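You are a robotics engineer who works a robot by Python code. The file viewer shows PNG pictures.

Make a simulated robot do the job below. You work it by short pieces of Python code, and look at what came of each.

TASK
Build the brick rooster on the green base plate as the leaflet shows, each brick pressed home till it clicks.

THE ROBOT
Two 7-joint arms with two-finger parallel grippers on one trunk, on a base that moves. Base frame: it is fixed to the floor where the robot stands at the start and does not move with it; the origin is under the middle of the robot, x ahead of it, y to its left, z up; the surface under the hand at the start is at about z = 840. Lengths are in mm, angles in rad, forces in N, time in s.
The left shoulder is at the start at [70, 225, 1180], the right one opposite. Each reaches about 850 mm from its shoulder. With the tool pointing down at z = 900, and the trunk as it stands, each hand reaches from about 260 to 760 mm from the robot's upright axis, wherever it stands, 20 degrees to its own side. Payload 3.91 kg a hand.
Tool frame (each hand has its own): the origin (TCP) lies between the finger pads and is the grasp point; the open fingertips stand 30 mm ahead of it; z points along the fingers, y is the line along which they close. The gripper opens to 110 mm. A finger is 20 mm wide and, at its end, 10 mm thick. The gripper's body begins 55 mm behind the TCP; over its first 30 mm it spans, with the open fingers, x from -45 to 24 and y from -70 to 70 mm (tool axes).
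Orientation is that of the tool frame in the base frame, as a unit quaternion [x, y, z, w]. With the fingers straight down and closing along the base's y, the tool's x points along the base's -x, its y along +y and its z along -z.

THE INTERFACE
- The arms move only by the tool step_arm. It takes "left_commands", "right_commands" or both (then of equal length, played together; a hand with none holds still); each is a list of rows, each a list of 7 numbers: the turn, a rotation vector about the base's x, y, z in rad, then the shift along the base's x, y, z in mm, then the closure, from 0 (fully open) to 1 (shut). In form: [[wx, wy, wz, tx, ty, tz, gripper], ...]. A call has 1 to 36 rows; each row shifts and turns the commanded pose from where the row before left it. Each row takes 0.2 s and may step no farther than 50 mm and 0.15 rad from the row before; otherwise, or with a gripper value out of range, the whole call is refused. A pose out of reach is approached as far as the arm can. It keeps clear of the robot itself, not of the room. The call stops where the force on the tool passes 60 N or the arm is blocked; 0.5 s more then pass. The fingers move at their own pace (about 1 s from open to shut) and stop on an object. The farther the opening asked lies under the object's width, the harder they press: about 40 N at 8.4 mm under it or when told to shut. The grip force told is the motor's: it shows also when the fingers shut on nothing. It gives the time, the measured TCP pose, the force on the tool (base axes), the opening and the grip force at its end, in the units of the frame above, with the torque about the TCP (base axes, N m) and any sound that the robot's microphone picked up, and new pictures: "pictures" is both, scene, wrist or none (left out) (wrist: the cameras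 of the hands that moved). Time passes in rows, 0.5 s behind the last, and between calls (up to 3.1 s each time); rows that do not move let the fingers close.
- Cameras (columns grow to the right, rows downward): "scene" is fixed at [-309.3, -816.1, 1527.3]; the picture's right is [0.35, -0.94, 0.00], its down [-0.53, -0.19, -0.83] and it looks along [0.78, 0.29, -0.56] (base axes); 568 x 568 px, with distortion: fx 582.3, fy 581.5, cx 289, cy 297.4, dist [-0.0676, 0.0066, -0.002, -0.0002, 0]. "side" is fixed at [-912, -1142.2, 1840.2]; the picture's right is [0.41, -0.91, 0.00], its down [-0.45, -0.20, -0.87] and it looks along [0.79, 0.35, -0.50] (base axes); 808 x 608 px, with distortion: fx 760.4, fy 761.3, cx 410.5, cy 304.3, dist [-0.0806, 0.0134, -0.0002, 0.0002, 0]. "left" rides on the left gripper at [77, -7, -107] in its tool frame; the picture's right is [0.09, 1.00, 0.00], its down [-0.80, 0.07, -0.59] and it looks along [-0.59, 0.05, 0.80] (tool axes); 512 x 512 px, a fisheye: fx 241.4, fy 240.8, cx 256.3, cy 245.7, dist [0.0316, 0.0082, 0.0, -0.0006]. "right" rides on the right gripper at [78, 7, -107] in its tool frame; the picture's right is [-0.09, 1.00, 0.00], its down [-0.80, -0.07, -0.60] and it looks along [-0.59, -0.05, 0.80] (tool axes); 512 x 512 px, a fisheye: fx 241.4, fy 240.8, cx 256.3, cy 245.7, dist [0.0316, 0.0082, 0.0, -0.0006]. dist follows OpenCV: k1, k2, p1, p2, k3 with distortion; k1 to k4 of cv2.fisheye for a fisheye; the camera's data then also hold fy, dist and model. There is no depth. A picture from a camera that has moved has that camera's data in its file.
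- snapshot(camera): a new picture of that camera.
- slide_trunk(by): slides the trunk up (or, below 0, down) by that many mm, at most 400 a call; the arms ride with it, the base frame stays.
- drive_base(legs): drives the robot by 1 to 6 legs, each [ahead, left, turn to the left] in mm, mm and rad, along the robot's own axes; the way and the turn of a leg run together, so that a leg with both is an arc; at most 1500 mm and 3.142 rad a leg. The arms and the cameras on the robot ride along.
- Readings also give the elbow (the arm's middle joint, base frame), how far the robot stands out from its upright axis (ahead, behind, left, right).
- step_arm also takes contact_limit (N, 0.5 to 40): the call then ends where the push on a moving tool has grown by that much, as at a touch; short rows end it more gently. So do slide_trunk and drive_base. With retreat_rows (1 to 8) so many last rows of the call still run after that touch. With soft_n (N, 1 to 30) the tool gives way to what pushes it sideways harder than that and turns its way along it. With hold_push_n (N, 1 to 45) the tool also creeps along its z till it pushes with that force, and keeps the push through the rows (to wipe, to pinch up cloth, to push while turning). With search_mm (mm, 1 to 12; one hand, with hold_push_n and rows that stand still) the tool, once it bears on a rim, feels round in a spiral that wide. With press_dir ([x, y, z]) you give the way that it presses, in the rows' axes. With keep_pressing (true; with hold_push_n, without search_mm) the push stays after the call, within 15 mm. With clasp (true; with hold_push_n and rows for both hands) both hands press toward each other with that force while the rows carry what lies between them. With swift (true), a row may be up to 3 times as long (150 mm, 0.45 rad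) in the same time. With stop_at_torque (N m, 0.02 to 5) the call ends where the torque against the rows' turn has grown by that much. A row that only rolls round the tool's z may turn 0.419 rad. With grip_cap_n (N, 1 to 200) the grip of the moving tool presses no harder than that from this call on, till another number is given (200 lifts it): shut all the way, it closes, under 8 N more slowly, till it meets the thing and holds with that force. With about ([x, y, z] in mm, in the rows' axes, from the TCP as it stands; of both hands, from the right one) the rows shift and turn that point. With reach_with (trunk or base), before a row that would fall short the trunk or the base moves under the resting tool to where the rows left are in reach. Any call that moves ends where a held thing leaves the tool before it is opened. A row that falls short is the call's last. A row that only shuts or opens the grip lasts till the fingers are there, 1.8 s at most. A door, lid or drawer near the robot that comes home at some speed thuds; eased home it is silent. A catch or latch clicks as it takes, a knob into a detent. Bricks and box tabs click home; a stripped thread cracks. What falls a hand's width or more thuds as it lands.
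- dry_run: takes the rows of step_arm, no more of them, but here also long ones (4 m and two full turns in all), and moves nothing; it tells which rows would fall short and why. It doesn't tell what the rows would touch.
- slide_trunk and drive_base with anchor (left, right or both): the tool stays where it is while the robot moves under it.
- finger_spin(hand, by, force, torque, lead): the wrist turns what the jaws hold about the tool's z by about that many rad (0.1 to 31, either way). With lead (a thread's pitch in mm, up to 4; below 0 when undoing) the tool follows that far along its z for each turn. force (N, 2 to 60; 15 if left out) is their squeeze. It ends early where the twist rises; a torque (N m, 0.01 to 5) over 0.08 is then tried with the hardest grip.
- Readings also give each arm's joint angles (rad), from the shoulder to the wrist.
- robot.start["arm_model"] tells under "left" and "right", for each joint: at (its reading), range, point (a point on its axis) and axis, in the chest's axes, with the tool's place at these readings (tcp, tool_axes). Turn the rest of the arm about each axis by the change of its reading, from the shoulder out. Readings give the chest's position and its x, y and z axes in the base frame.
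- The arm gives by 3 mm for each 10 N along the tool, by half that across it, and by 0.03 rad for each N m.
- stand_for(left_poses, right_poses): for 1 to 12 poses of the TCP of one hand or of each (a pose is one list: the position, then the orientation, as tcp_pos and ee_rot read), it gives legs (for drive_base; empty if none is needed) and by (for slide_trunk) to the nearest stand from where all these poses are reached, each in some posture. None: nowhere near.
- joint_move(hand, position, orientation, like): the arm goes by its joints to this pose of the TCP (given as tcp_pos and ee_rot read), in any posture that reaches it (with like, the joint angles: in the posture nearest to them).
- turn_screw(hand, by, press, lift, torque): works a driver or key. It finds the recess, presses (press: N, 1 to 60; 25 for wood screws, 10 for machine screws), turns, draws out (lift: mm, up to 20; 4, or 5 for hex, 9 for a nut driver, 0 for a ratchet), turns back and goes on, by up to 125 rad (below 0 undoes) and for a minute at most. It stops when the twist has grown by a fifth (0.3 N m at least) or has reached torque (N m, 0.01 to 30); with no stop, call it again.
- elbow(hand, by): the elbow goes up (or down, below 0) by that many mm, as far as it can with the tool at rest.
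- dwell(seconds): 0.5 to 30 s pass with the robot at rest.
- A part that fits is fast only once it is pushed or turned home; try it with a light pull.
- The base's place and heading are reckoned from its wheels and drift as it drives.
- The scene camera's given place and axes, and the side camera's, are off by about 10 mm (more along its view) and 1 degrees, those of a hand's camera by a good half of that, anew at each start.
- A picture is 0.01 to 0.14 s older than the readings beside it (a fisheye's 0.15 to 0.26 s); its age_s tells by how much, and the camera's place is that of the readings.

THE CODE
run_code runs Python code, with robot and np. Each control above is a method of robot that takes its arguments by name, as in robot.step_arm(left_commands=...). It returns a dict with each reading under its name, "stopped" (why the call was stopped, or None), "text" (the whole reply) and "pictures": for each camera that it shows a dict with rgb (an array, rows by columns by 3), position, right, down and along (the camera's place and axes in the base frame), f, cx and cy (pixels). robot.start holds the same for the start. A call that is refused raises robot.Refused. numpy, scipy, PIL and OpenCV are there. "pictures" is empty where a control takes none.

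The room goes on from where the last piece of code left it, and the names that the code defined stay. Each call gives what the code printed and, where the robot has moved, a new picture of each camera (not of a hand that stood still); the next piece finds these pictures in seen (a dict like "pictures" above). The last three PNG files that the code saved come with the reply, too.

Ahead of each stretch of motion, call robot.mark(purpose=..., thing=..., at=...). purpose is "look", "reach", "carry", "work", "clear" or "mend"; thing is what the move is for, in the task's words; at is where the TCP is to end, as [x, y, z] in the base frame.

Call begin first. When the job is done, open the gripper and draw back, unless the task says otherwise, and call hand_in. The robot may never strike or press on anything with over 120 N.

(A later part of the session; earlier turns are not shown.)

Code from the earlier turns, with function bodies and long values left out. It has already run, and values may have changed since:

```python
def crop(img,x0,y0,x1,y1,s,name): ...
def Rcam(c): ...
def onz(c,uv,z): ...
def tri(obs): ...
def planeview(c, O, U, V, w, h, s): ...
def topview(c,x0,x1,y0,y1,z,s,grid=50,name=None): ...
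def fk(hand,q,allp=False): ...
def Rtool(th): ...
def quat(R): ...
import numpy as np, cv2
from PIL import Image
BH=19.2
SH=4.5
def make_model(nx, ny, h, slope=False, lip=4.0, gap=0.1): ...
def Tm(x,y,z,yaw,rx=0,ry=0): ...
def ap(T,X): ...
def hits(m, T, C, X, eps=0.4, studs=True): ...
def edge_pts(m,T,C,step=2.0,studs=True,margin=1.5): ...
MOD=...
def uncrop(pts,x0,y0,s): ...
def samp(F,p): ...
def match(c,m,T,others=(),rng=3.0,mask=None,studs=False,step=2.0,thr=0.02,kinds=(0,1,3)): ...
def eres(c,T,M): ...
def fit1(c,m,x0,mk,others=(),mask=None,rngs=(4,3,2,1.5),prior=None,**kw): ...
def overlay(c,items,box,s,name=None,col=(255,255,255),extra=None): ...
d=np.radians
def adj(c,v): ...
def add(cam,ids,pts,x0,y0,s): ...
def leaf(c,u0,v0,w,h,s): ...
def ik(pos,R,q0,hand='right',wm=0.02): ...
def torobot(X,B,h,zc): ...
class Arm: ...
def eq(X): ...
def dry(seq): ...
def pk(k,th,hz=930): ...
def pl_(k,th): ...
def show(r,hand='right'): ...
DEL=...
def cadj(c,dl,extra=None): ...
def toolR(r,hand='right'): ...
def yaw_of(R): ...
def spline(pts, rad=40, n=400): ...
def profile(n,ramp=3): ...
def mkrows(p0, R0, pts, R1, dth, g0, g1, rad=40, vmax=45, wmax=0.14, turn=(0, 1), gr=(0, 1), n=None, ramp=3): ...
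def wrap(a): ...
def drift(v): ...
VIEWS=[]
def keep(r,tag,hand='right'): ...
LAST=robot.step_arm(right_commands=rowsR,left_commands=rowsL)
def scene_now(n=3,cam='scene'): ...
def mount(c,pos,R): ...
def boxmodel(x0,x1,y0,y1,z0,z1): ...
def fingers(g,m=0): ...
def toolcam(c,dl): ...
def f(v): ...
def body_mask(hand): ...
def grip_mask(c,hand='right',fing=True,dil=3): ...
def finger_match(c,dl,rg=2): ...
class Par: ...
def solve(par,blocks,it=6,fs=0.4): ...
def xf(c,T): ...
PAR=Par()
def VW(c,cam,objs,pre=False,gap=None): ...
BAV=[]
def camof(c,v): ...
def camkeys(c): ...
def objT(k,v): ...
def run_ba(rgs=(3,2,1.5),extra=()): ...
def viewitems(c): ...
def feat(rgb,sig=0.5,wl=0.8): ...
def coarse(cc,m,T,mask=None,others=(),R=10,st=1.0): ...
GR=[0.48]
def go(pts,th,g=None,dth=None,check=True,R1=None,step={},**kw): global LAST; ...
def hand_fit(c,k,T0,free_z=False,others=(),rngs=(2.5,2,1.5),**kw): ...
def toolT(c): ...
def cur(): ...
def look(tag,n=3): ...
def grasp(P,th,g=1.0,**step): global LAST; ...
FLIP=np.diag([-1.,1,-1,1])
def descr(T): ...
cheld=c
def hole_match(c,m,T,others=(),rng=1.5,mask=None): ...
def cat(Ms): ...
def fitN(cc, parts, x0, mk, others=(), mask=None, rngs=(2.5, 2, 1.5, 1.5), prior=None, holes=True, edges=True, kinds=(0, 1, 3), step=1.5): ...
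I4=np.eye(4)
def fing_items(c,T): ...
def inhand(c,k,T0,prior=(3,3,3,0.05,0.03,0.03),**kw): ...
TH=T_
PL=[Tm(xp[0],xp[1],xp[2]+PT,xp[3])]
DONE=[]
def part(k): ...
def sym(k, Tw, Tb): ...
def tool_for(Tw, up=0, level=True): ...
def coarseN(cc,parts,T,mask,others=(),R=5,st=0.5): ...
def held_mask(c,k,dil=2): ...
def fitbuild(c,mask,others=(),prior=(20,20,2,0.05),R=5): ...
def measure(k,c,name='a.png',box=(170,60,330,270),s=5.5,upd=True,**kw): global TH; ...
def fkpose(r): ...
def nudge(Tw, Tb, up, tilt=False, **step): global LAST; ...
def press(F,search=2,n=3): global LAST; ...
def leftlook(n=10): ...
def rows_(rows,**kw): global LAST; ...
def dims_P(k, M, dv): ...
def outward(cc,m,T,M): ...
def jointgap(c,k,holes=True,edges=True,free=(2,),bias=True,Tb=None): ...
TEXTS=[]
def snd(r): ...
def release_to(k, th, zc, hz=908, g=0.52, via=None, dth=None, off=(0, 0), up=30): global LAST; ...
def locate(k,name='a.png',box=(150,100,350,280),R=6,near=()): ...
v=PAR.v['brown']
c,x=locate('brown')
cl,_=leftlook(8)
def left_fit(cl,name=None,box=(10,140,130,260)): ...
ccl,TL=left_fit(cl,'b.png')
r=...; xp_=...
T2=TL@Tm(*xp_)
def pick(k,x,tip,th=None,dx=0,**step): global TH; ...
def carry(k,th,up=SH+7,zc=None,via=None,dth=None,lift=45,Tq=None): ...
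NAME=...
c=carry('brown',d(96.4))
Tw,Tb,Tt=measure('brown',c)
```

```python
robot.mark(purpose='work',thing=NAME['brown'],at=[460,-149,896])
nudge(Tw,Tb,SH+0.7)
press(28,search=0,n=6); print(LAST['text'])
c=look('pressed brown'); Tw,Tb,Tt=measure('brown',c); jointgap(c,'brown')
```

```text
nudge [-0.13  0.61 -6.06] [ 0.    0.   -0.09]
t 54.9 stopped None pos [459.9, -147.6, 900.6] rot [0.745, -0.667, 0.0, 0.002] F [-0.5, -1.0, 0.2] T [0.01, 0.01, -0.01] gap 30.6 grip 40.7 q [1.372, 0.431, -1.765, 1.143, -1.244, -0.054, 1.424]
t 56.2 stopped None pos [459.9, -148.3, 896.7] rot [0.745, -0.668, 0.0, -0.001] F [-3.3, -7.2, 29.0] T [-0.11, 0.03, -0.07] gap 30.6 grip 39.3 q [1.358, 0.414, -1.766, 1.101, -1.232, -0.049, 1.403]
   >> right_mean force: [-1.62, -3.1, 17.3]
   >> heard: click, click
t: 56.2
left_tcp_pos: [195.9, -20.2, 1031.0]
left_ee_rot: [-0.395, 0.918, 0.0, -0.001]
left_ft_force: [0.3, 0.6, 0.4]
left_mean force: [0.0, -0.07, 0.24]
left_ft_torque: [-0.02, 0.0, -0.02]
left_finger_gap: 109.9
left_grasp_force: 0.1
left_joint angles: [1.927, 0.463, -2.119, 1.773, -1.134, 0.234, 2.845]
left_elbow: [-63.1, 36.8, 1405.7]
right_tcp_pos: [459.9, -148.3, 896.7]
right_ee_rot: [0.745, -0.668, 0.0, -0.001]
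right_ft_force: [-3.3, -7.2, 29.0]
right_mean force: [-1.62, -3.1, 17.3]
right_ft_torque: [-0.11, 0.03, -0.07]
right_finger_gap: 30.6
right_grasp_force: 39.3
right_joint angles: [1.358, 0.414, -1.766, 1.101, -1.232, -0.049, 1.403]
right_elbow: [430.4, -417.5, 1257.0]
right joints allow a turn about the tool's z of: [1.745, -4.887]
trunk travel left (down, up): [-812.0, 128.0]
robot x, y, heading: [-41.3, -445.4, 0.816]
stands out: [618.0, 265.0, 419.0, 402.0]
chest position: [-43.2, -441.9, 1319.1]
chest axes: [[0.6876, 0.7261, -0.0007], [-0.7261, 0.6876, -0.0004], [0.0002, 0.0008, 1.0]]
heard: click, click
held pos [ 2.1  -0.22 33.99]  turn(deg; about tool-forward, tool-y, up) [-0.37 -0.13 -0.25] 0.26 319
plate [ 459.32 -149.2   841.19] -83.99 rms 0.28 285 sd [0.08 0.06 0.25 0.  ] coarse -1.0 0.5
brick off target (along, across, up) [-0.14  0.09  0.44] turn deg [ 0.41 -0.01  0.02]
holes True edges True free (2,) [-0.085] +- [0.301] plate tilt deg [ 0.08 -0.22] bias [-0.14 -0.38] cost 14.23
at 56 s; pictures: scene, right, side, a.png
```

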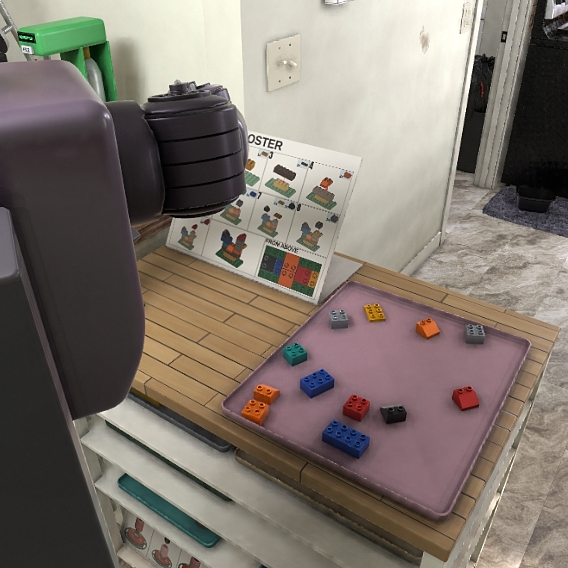

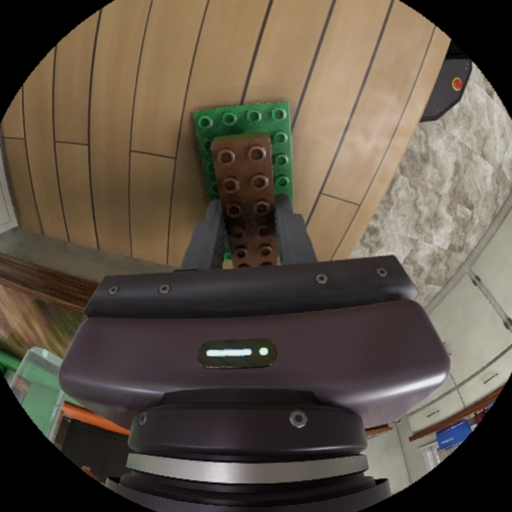

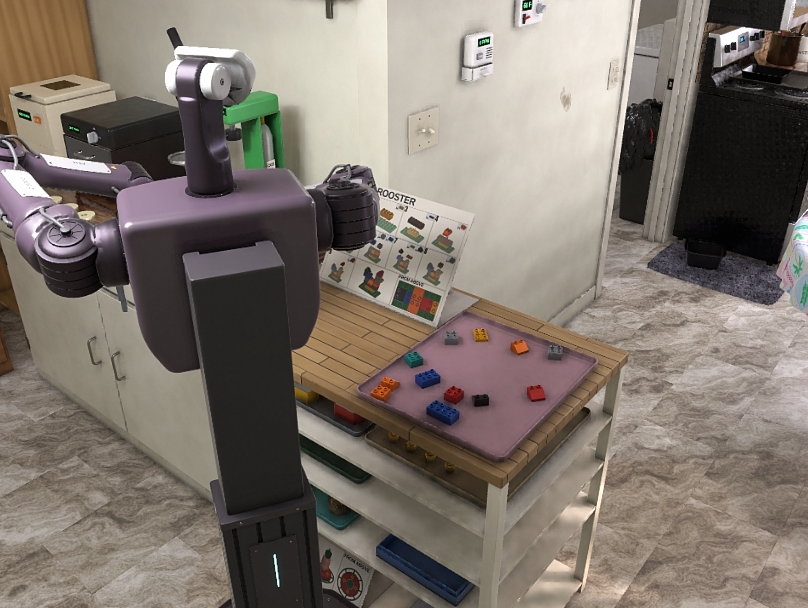

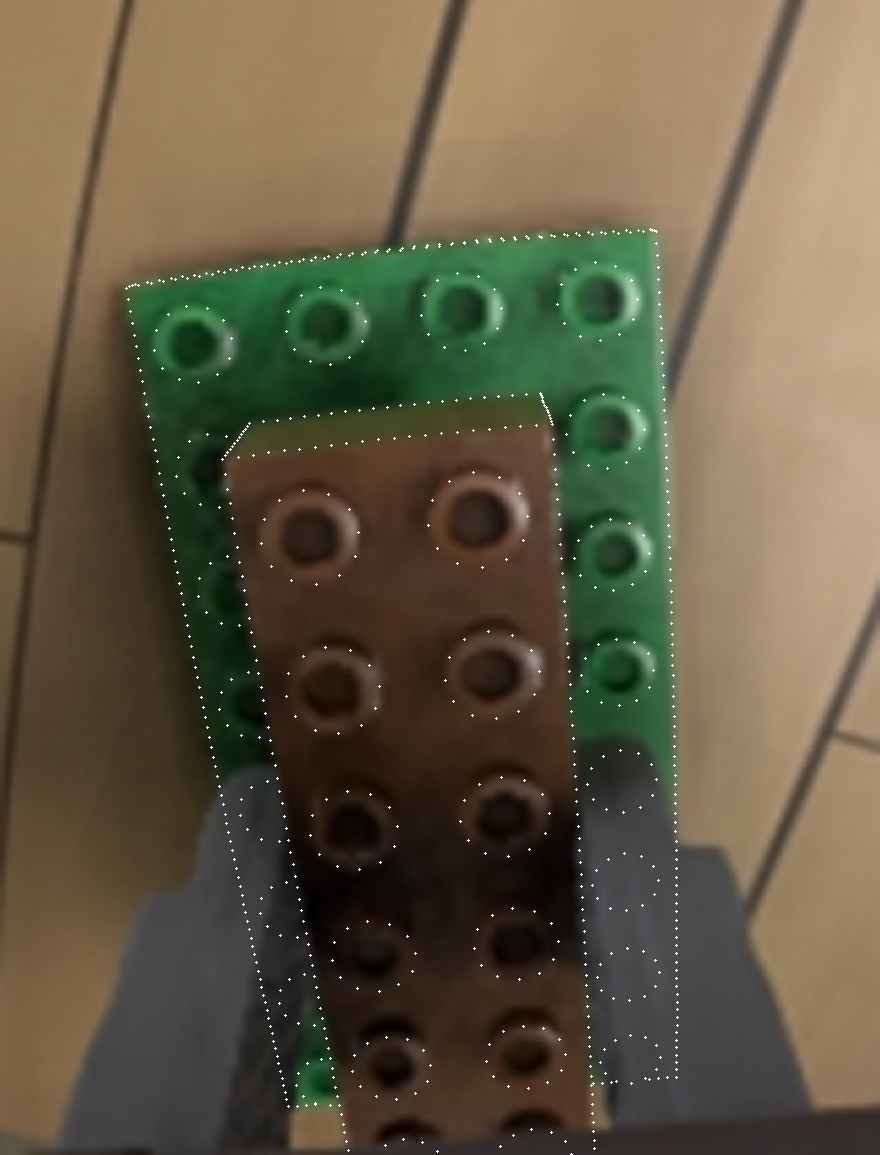

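```python
print('heard' in LAST)
cl,_=leftlook(8); ccl=cadj(cl,DEL['left']); DONE.append('brown'); 
x_,r,n,sd,M=fitN(ccl,[(MOD['plate'],part('plate'))],np.zeros(3),lambda v:PL[0]@Tm(v[0]-2,v[1]+2,0,v[2]),[(MOD['brown'],Tb),(MOD['y24'],PL[0])]+[(m,Tt) for m in fingers(31.8,2)],None,holes=False,rngs=(3,2,1.5)); T2=PL[0]@Tm(x_[0]-2,x_[1]+2,0,x_[2]); sh=T2@np.linalg.inv(PL[0])
overlay(ccl,[(MOD[j],T2@part(j)) for j in ['plate']+DONE]+[(m,sh@Tt) for m in fingers(30.6)],(20,150,120,250),10,'a.png')
# the tray's rim, from the scene and the first hand picture
for zz in (850,):
    a=topview(camof(BAV[2],PAR.v),255,485,-620,-480,zz,4.5,grid=20); b=topview(camof(BAV[0],PAR.v),255,485,-620,-480,zz,4.5,grid=20)
    Image.fromarray(np.hstack([a,b])).save('b.png')
```

```text
True
at 56 s; pictures: a.png, b.png
```

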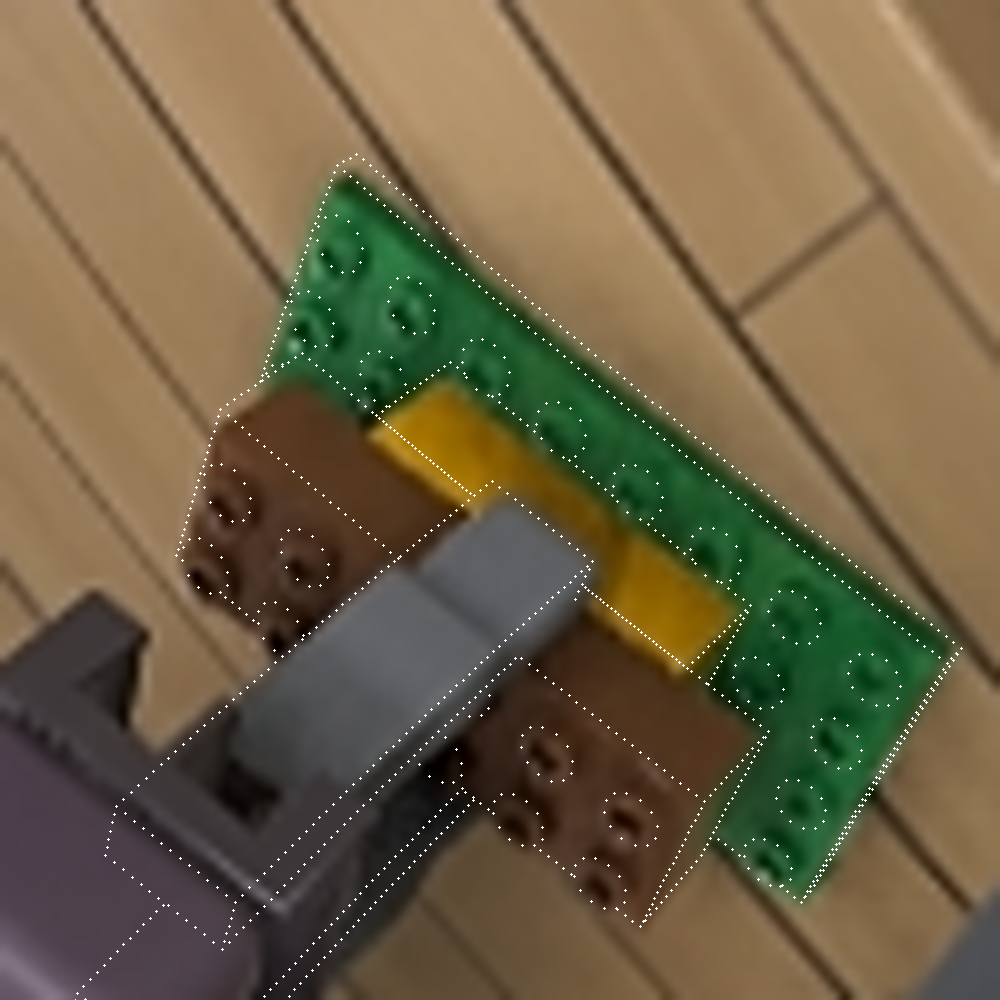

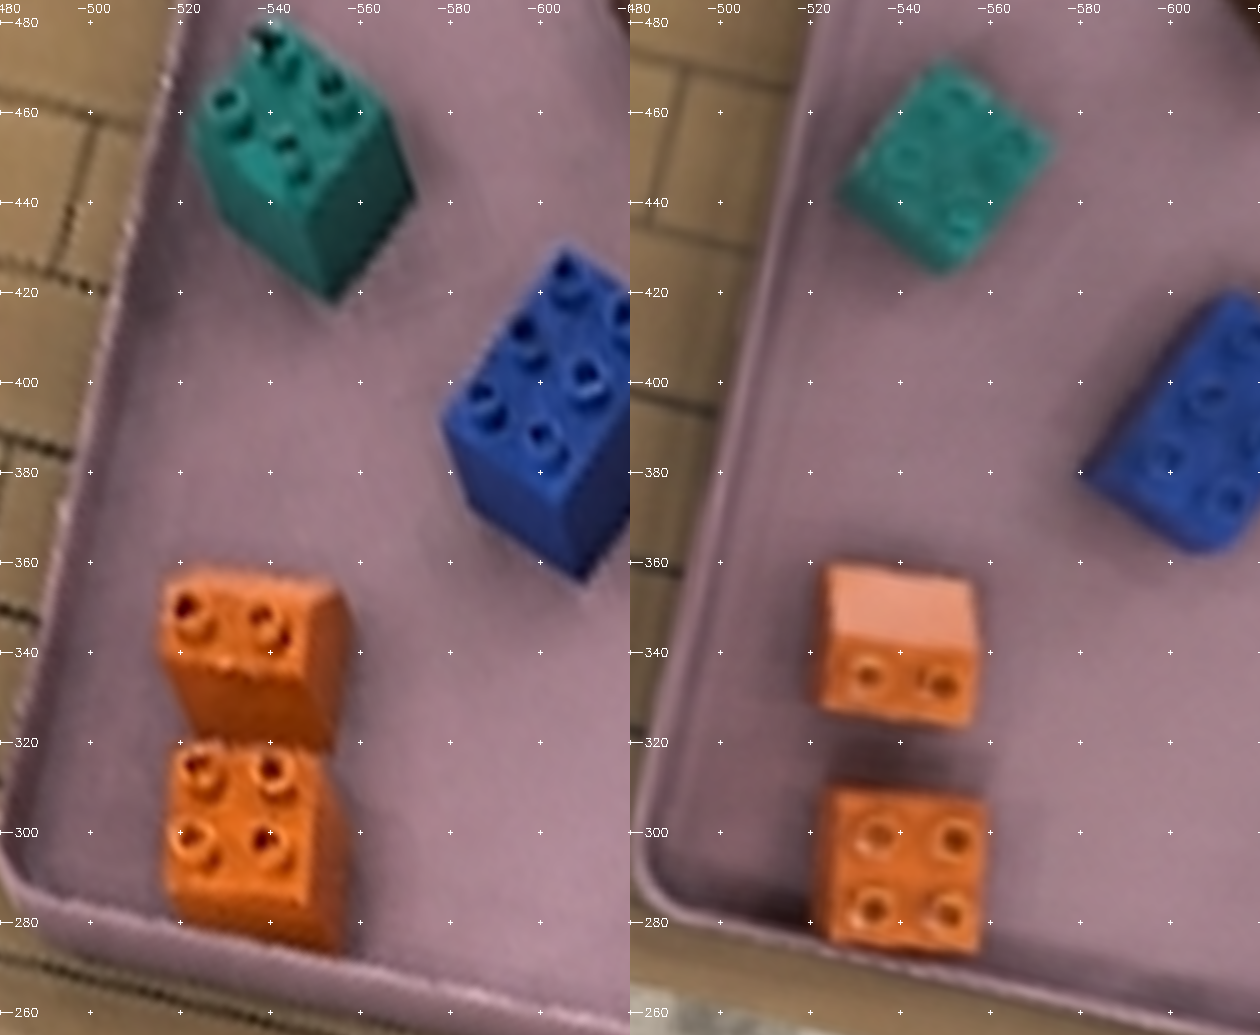

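```python
def ease(k,n=4):
    p=LAST['right_tcp_pos']; robot.mark(purpose='clear',thing=NAME[k],at=[p[0],p[1],p[2]+50])
    press(1.5,search=0,n=n)
ease('brown')
v=PAR.v['osA']; off=np.array([np.cos(v[2]),np.sin(v[2])])*-5.5
robot.mark(purpose='reach',thing=NAME['osA'],at=[float(v[0]+off[0]),float(v[1]+off[1]),882])
release_to('osA',v[2]+np.pi,948,g=0.56,off=off)
c,x=locate('osA',near=['o22'],box=(150,90,350,280))
```

```text
t 57.2 stopped None pos [460.0, -148.0, 896.9] rot [0.745, -0.667, 0.0, 0.001] F [0.6, 0.8, 0.2] T [0.02, -0.01, 0.0] gap 30.6 grip 39.9 q [1.36, 0.428, -1.761, 1.133, -1.237, -0.059, 1.415]
   >> right_mean force: [-0.48, -1.83, 7.52]
16 rows; err [-1.  -1.3 -0.2]
t 63.5 stopped None pos [335.4, -538.8, 907.8] rot [0.998, -0.061, 0.001, -0.005] F [0.3, -0.2, 0.2] T [-0.06, 0.03, 0.0] gap 48.8 grip 0.2 q [1.169, 1.808, -1.984, 2.4, -0.883, -0.489, -0.244]
osA [ 340.54 -541.33  843.15] -7.69 rms 0.24 158 sd [0.22 0.08 0.49 0.01] vs expected [-1.3 -3.1  1.3] tool [ 335.4 -539.9  907.6]
at 64 s; pictures: scene, right, side, a.png
```

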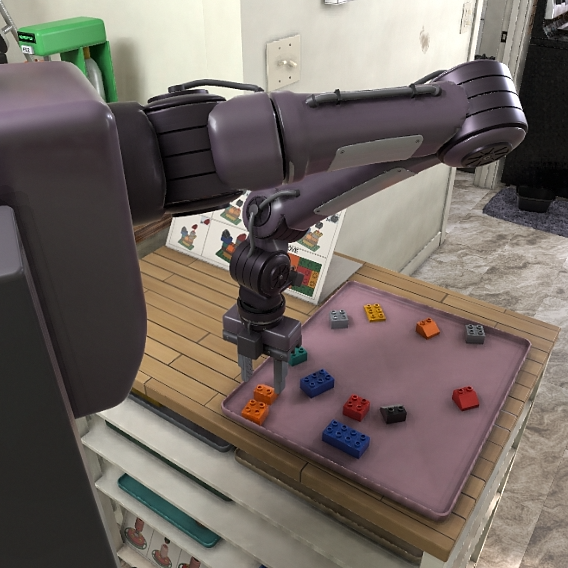

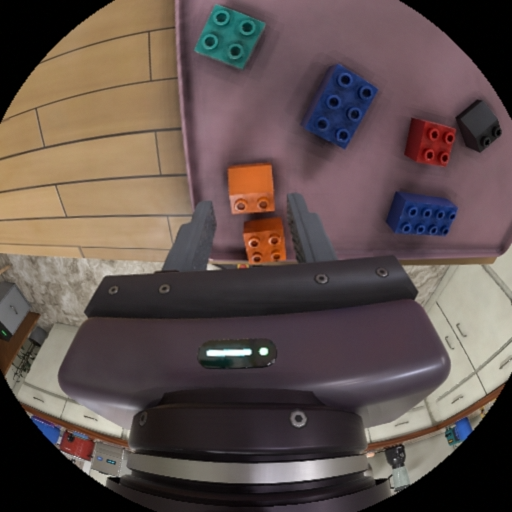

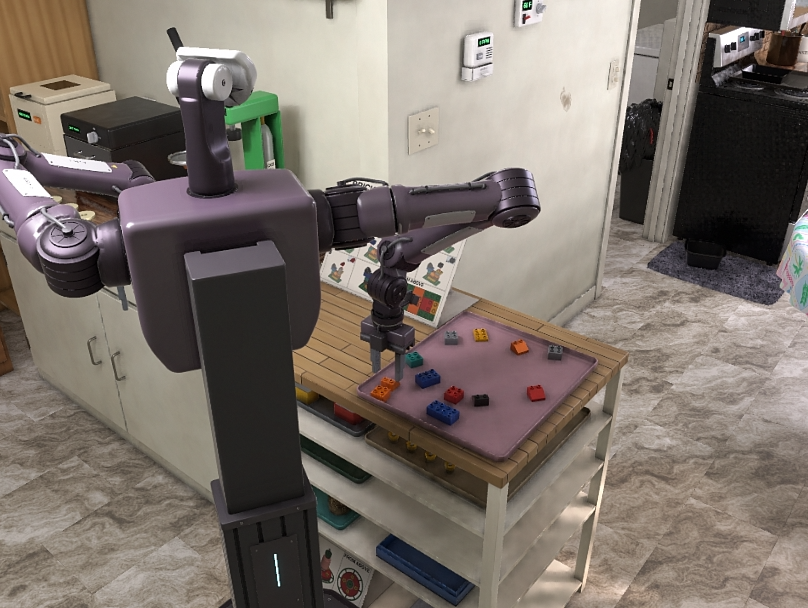

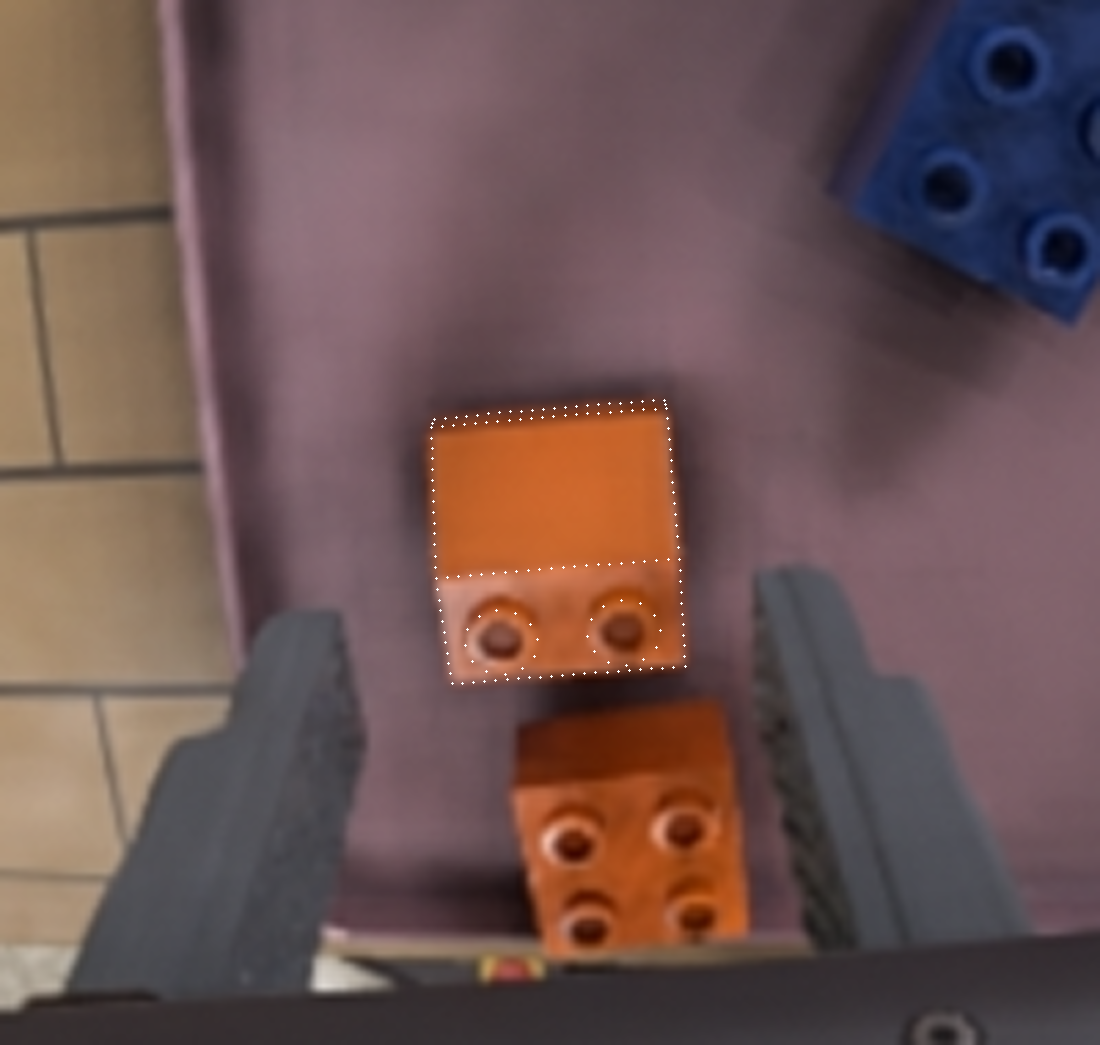

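```python
cosA=c
tests=[(c,'osA',x)]+[(b,k,np.r_[PAR.v[k][:2],842,PAR.v[k][2]]) for b in (BAV[5],BAV[8],cheld) for k in('osB','rs')]
for lip in (2.5,4,5,6,7):
    m=make_model(2,2,BH,True,lip); out=[]
    for b,k,x0 in tests:
        cc=cadj(b,DEL['right']); mask=grip_mask(b); g,dx,dy=coarseN(cc,[(m,I4)],Tm(*x0),mask,(),2,0.5)
        xx,r,n,sd,M=fitN(cc,[(m,I4)],x0+[dx,dy,0,0],lambda v:Tm(*v),(),mask,prior=(20,20,1.5,0.5)); out.append((r,n))
    print(lip,out)
cc=cadj(c,DEL['right']); mask=grip_mask(c); its=[]
for k in('teal','b23','r22','blk','o22'):
    T0=objT(k,PAR.v); g,dx,dy=coarseN(cc,[(MOD[k],I4)],T0,mask,(),6)
    xx,r,n,sd,M=fitN(cc,[(MOD[k],I4)],[T0[0,3]+dx,T0[1,3]+dy,842,PAR.v[k][2],0,0],lambda v:Tm(*v),(),mask,prior=(20,20,3,0.5,0.3,0.3)); print(k,xx[:3].round(1),np.degrees(xx[3:]).round(1),r,n,(xx[:2]-PAR.v[k][:2]).round(1)); its.append((MOD[k],Tm(*xx)))
overlay(cc,its,(180,0,512,280),4,'a.png');
```

```text
2.5 [(0.25, 158), (0.41, 124), (0.24, 52), (0.36, 123), (0.25, 150), (0.28, 166), (0.2, 164)]
4 [(0.24, 158), (0.32, 137), (0.18, 51), (0.33, 141), (0.43, 176), (0.21, 147), (0.22, 166)]
5 [(0.22, 160), (0.28, 136), (0.14, 51), (0.27, 142), (0.36, 182), (0.29, 171), (0.37, 183)]
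6 [(0.21, 160), (0.27, 134), (0.11, 51), (0.22, 141), (0.26, 179), (0.2, 171), (0.27, 190)]
7 [(0.23, 160), (0.3, 134), (0.12, 51), (0.2, 140), (0.2, 182), (0.17, 169), (0.18, 194)]
teal [ 447.3 -551.5  842.6] [-37.6   2.6  -1.6] 0.24 203 [ 0.8 -3.1]
b23 [ 389.3 -611.8  843.3] [-35.3   0.2   0.3] 0.18 248 [-0.9 -3.7]
r22 [ 356.9 -689.2  842.7] [-11.9  -1.    0.5] 0.22 209 [-1.4 -4.8]
blk [ 370.3 -745.7  842.5] [31.7  0.3 -1.5] 0.24 153 [-1.4 -5.3]
o22 [ 291.2 -541.9  843.8] [-4.1  0.1  1. ] 0.19 132 [-1.4 -3.2]
at 64 s; pictures: a.png
```

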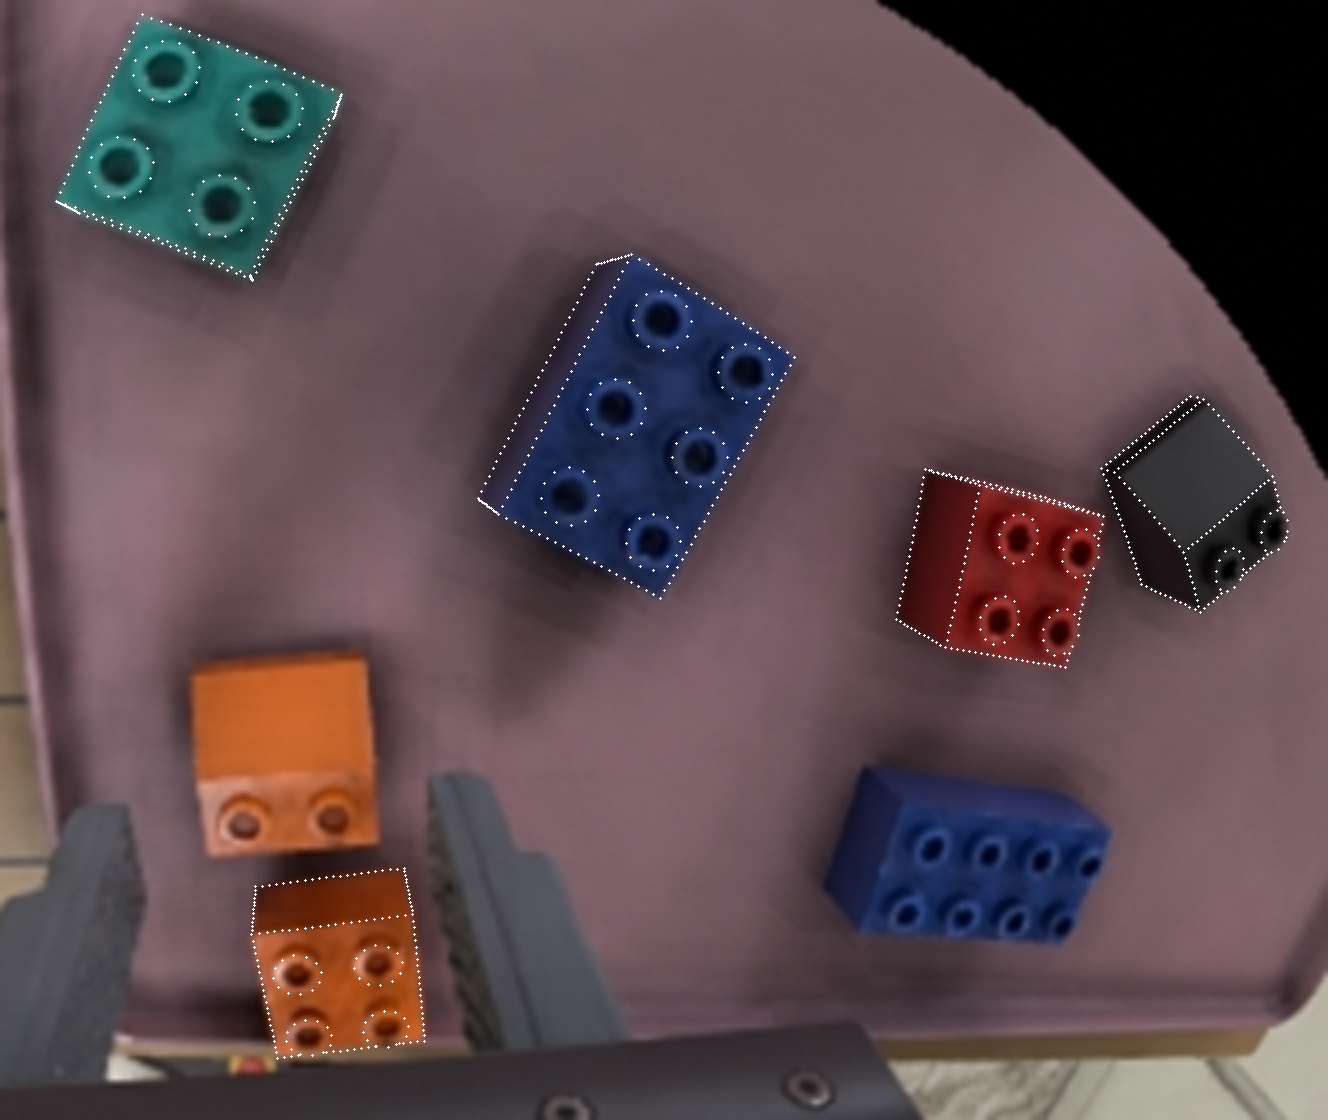

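```python
for k in('osA','osB','blk','rs'): MOD[k]=make_model(2,2,BH,True,6.5)
PAR.v['teal'][:]=[447,-550.5,d(-38)]; PAR.v['b23'][:]=[389.6,-610.5,d(-35.4)]; PAR.v['o22'][:]=[291.5,-540.8,d(-4.1)]; PAR.v['blk'][:]=[370.8,-743,d(31)]
c,x=locate('osA',near=['o22'],name=None)
c=pick('osA',x,10,dx=-5)
p0,_=cur()
c=carry('osA',d(186),lift=35)
Tw,Tb,Tt=measure('osA',c,box=(130,110,370,280),s=5)
```

```text
osA [ 340.63 -541.35  843.22] -7.62 rms 0.22 160 sd [0.21 0.08 0.46 0.01] vs expected [-1.2 -3.1  1.4] tool [ 335.4 -539.9  907.6]
t 66.1 stopped None pos [337.4, -538.1, 882.5] rot [0.998, -0.066, 0.0, 0.002] F [0.8, 0.7, 1.1] T [-0.02, 0.01, -0.02] gap 30.2 grip 40.1 q [1.131, 1.723, -2.028, 2.33, -0.801, -0.513, -0.246]
expected pos [ 4.81  1.13 39.48]  turn(deg; about tool-forward, tool-y, up) [-0.23 -0.14 -0.06]
held pos [ 5.1  -0.26 40.91]  turn(deg; about tool-forward, tool-y, up) [-0.44  0.08 -0.93] 0.22 150
14 rows; err [ 1.8  1.7 -0.4] yaw err -0.17
t 69.6 stopped None pos [472.0, -146.7, 931.6] rot [0.998, 0.059, 0.002, 0.001] F [-0.1, 1.3, -0.6] T [0.0, 0.0, 0.01] gap 30.2 grip 39.9 q [1.471, 0.436, -1.857, 1.166, -1.232, 0.038, -0.127]
held pos [ 5.66 -0.17 41.22]  turn(deg; about tool-forward, tool-y, up) [-0.09  2.79 -0.83] 0.22 133
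plate [ 457.48 -151.91  840.78] -83.76 rms 0.27 479 sd [0.08 0.05 0.17 0.  ] coarse -1.5 -2.5
brick off target (along, across, up) [-3.71  4.54  8.65] turn deg [ 3.05 -0.05 -0.27]
at 70 s; pictures: scene, right, side, a.png
```

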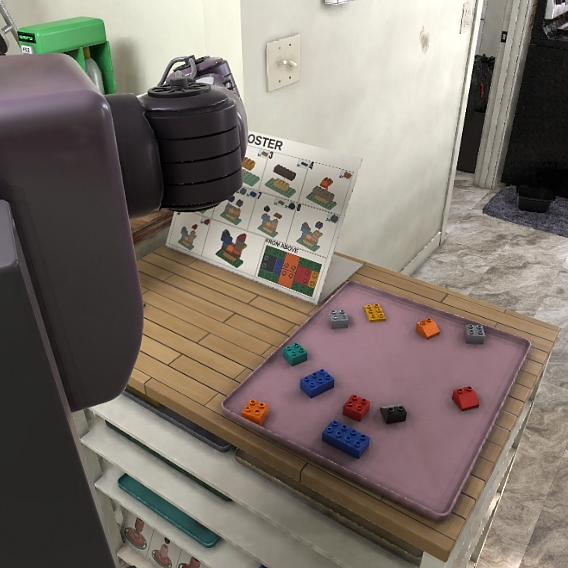

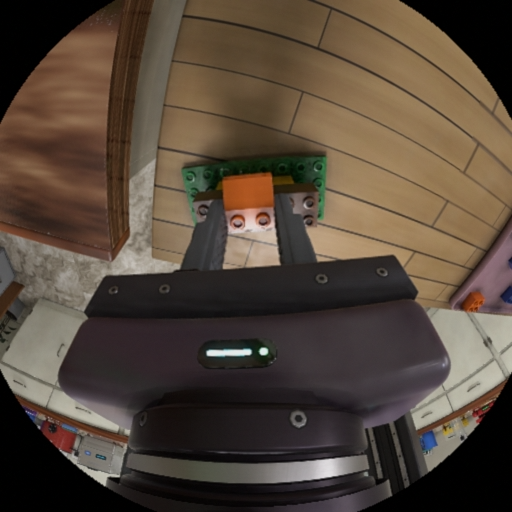

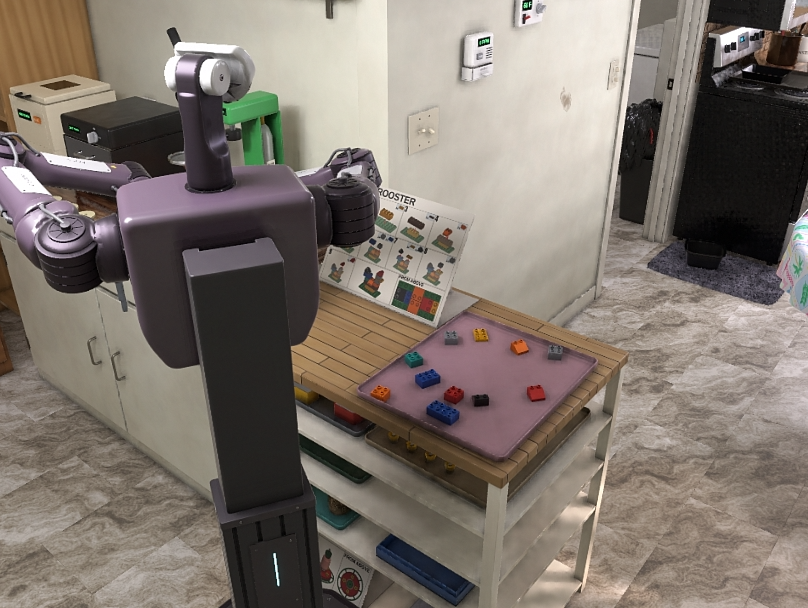

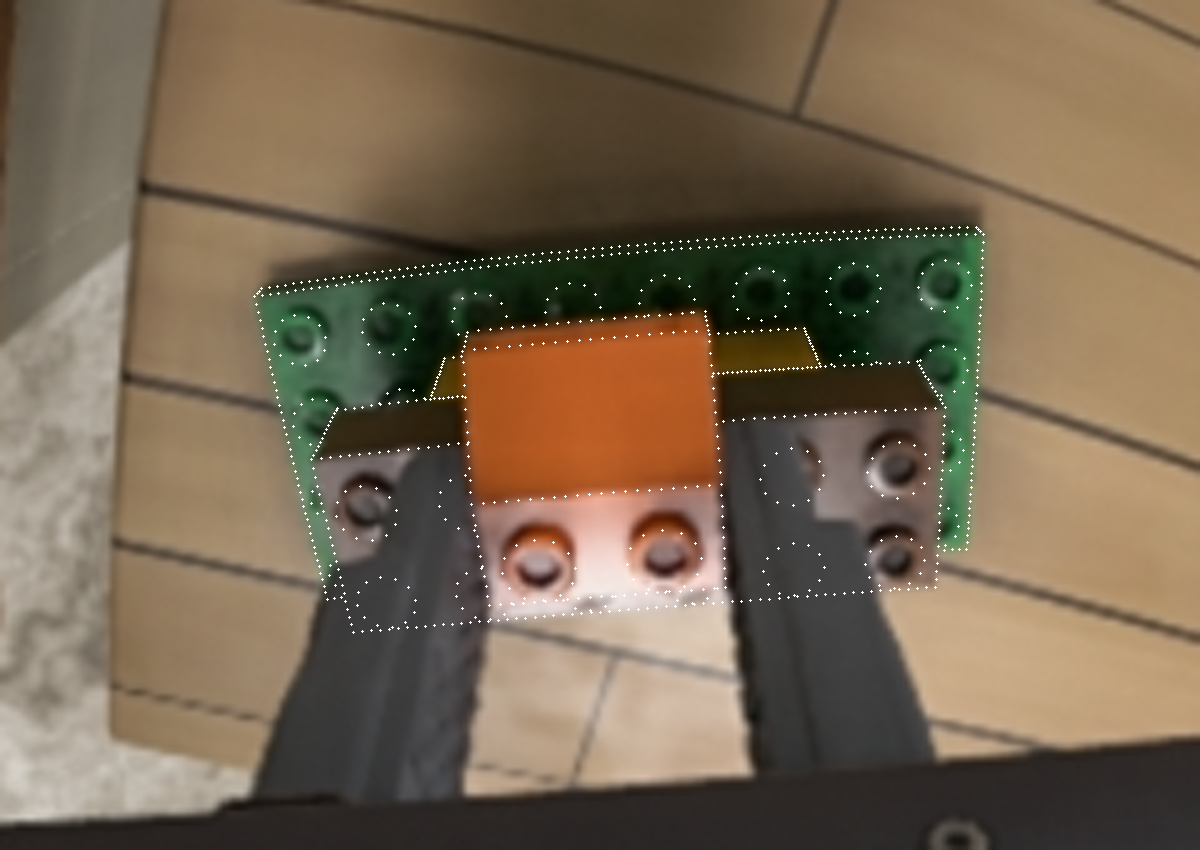

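```python
def level(T):
    R=FLIP[:3,:3]@T[:3,:3]; yaw=np.arctan2(R[1,0],R[0,0]); o=FLIP@Tm(0,0,0,yaw); o[:3,3]=T[:3,3]; return o
def inhand(c,k,T0,prior=(3,3,1.0,0.03,0.003,0.003),**kw):
    T0=level(T0); tc=toolcam(c,DEL['right']); mk=lambda v:T0@Tm(*v)
    x,r,n,sd,M=fitN(tc,[(MOD[k],I4)],np.zeros(6),mk,fing_items(c,I4),body_mask('right')>0,prior=np.array(prior)*2,**kw)
    inhand.M=M; return mk(x),r,n
ch=[b for b in VIEWS if b['tag']=='held osA'][-1]; T0=level(TH); T0[:3,3]=[5.1,0,40.3]; ims=[]
for b in (ch,c):
    for kw in (dict(holes=False),dict(edges=False),{}):
        T_,r,n=inhand(b,'osA',T0,**kw); print(b['tag'],kw,descr(T_),r,n)
    ims.append(overlay(toolcam(b,DEL['right']),[(MOD['osA'],T_)],(210,160,290,250),8,extra=inhand.M['q']))
Image.fromarray(np.hstack(ims)).save('b.png'); TH=T_
Tw,Tb,Tt=measure('osA',c,name=None)
```

```text
held osA {'holes': False} pos [ 5.19 -0.21 40.65]  turn(deg; about tool-forward, tool-y, up) [ 0.01  0.03 -0.87] 0.2 115
held osA {'edges': False} pos [ 5.49  0.03 40.47]  turn(deg; about tool-forward, tool-y, up) [-0.    0.   -0.68] 0.24 32
held osA {} pos [ 5.13 -0.15 40.83]  turn(deg; about tool-forward, tool-y, up) [-0.01  0.01 -0.67] 0.23 148
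over osA {'holes': False} pos [ 5.49 -0.14 40.28]  turn(deg; about tool-forward, tool-y, up) [ 0.01  0.22 -0.84] 0.27 105
over osA {'edges': False} pos [ 5.1  -0.07 40.8 ]  turn(deg; about tool-forward, tool-y, up) [-0.    0.01 -0.72] 0.3 26
over osA {} pos [ 5.47 -0.12 40.49]  turn(deg; about tool-forward, tool-y, up) [-0.    0.54 -0.77] 0.27 132
held pos [ 5.47 -0.12 40.45]  turn(deg; about tool-forward, tool-y, up) [-0.    0.5  -0.74] 0.27 131
plate [ 457.48 -151.91  840.79] -83.76 rms 0.27 471 sd [0.08 0.05 0.17 0.  ] coarse 0.0 0.0
brick off target (along, across, up) [-3.66  4.35  9.41] turn deg [ 0.76 -0.15 -0.19]
at 70 s; pictures: b.png
```

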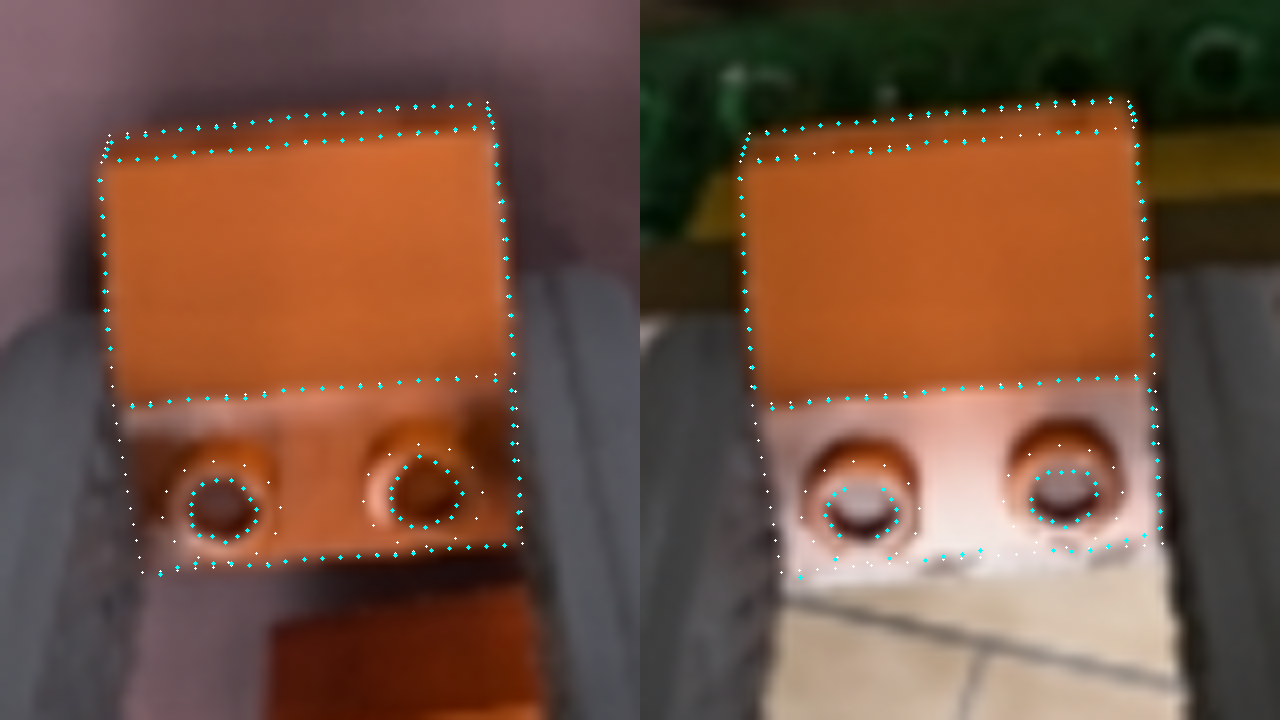

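```python
TH[:3,3]=[5.3,-0.12,40.5]; TH=level(TH); Tb=Tt@TH
robot.mark(purpose='carry',thing=NAME['osA'],at=[468,-150,920])
nudge(Tw,Tb,SH+1.0)
c=look('low osA'); Tw,Tb,Tt=measure('osA',c,box=(130,110,370,280),s=5)
```

```text
nudge [-3.76 -4.11 -3.87] [0.   0.   0.19]
t 70.2 stopped None pos [469.6, -151.3, 928.1] rot [0.998, 0.06, 0.002, 0.001] F [-0.4, 0.2, -0.7] T [-0.01, 0.01, 0.01] gap 30.2 grip 40.4 q [1.466, 0.452, -1.855, 1.196, -1.227, 0.023, -0.113]
held pos [ 5.51 -0.11 40.05]  turn(deg; about tool-forward, tool-y, up) [-0.01  0.13 -0.66] 0.27 136
plate [ 457.02 -153.24  841.66] -83.71 rms 0.29 502 sd [0.08 0.05 0.18 0.  ] coarse -1.0 -1.5
brick off target (along, across, up) [-0.68  1.14  7.12] turn deg [ 0.48 -0.11 -0.13]
at 70 s; pictures: scene, right, side, a.png
```

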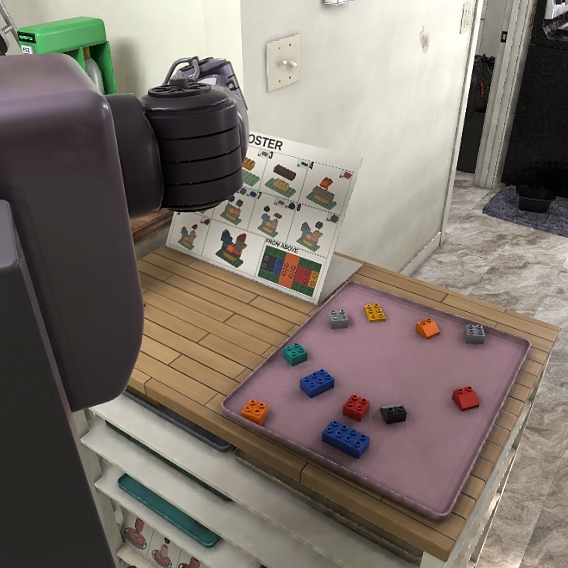

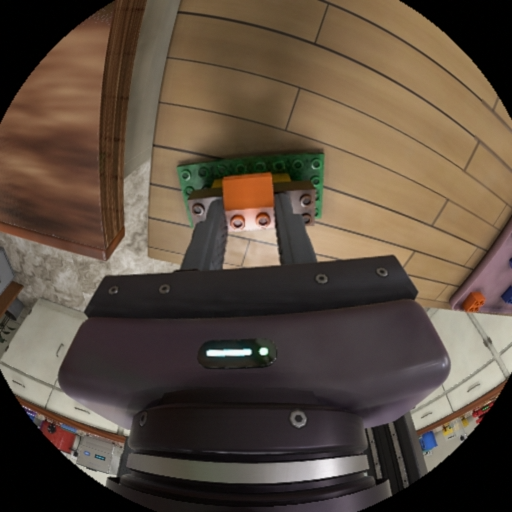

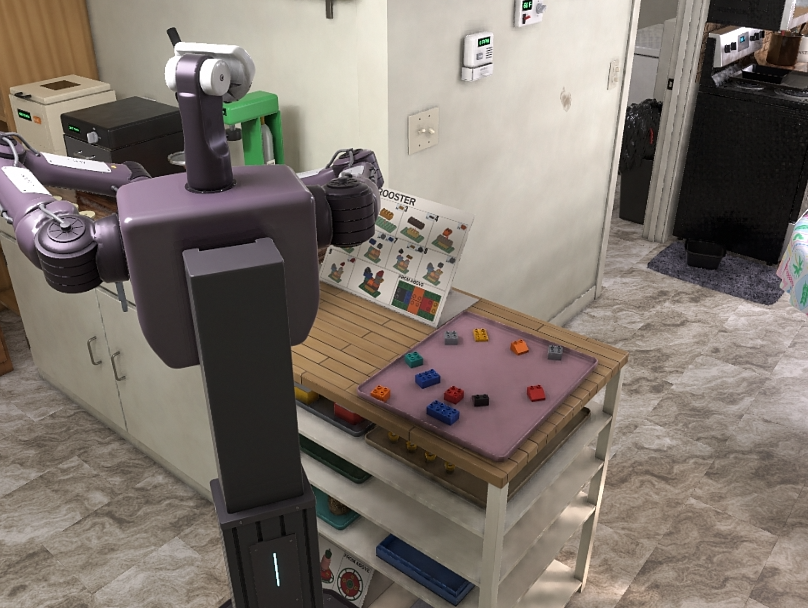

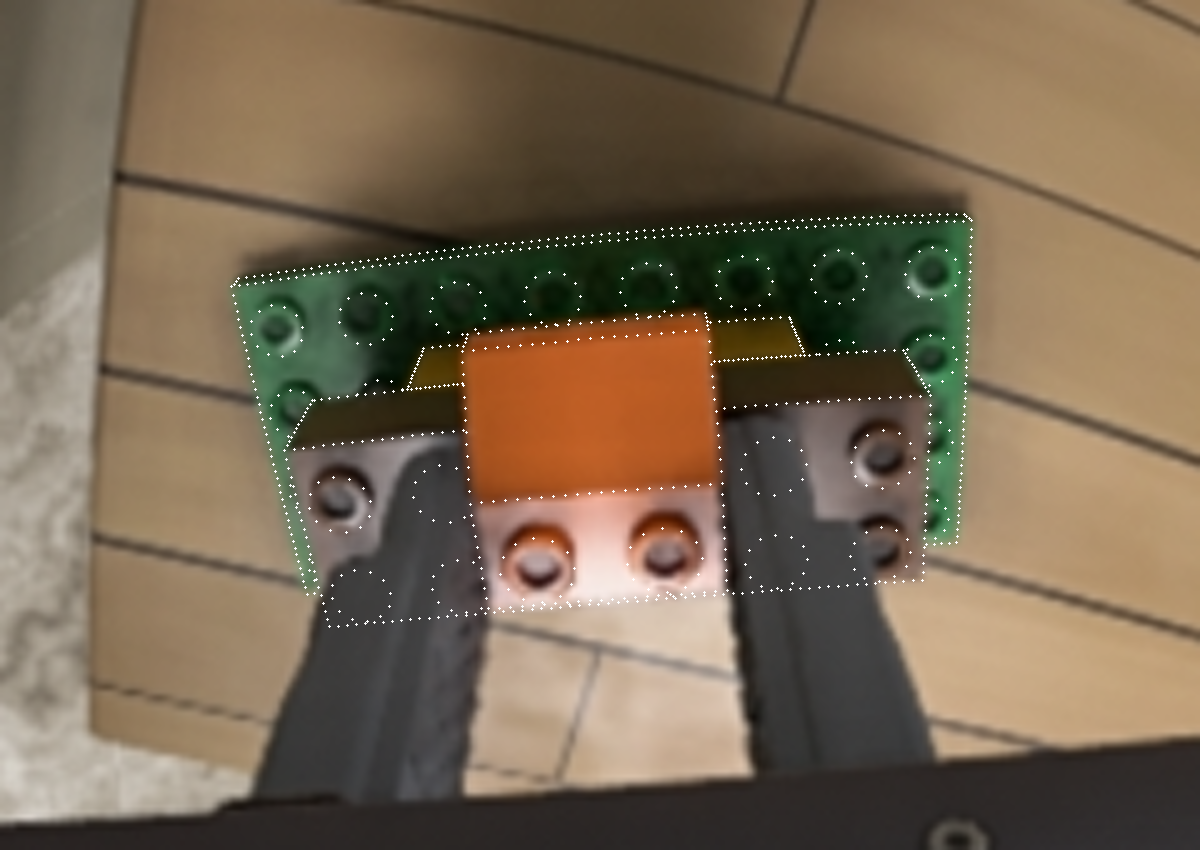

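```python
c=look('low osA 2'); print(c['age_s'],c['position'],VIEWS[-2]['position']); Tw,Tb,Tt=measure('osA',c,name=None)
```

```text
0.178 [ 546.  -148.4 1034.9] [ 546.  -148.4 1034.9]
held pos [ 5.54 -0.1  39.99]  turn(deg; about tool-forward, tool-y, up) [-0.01  0.12 -0.64] 0.27 138
plate [ 457.02 -153.24  841.67] -83.72 rms 0.29 498 sd [0.08 0.05 0.18 0.  ] coarse 0.0 0.0
brick off target (along, across, up) [-0.67  1.17  7.19] turn deg [ 0.47 -0.11 -0.1 ]
at 70 s; pictures: none, as the robot has not moved
```

```python
TH[:3,3]=[5.35,-0.12,40.35]; TH=level(TH); Tb=Tt@TH
robot.mark(purpose='work',thing=NAME['osA'],at=[468,-152,921])
nudge(Tw,Tb,SH+0.3)
c=look('low osA 3'); Tw,Tb,Tt=measure('osA',c,name=None)
E=np.linalg.inv(PL[0])[:3,:3]@(Tb[:3,3]-Tw[:3,3])
if np.hypot(E[0],E[1])<0.8:
    press(14,search=0,n=6)
    c=look('pressed osA'); Tw,Tb,Tt=measure('osA',c,box=(130,110,370,280),s=5); jointgap(c,'osA')
```

```text
nudge [-0.89 -0.8  -2.02] [0.  0.  0.1]
t 70.7 stopped None pos [467.2, -153.2, 926.1] rot [0.998, 0.063, 0.001, 0.001] F [0.1, -1.5, -0.2] T [-0.05, 0.04, 0.0] gap 30.2 grip 40.0 q [1.463, 0.454, -1.857, 1.203, -1.223, 0.021, -0.117]
held pos [ 5.6  -0.12 40.48]  turn(deg; about tool-forward, tool-y, up) [ 0.    0.96 -0.71] 0.26 141
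plate [ 456.99 -153.84  840.75] -83.53 rms 0.28 551 sd [0.07 0.05 0.16 0.  ] coarse 0.0 -0.5
brick off target (along, across, up) [ 0.   -1.32  4.82] turn deg [ 1.13 -0.24  0.16]
at 71 s; pictures: scene, side
```

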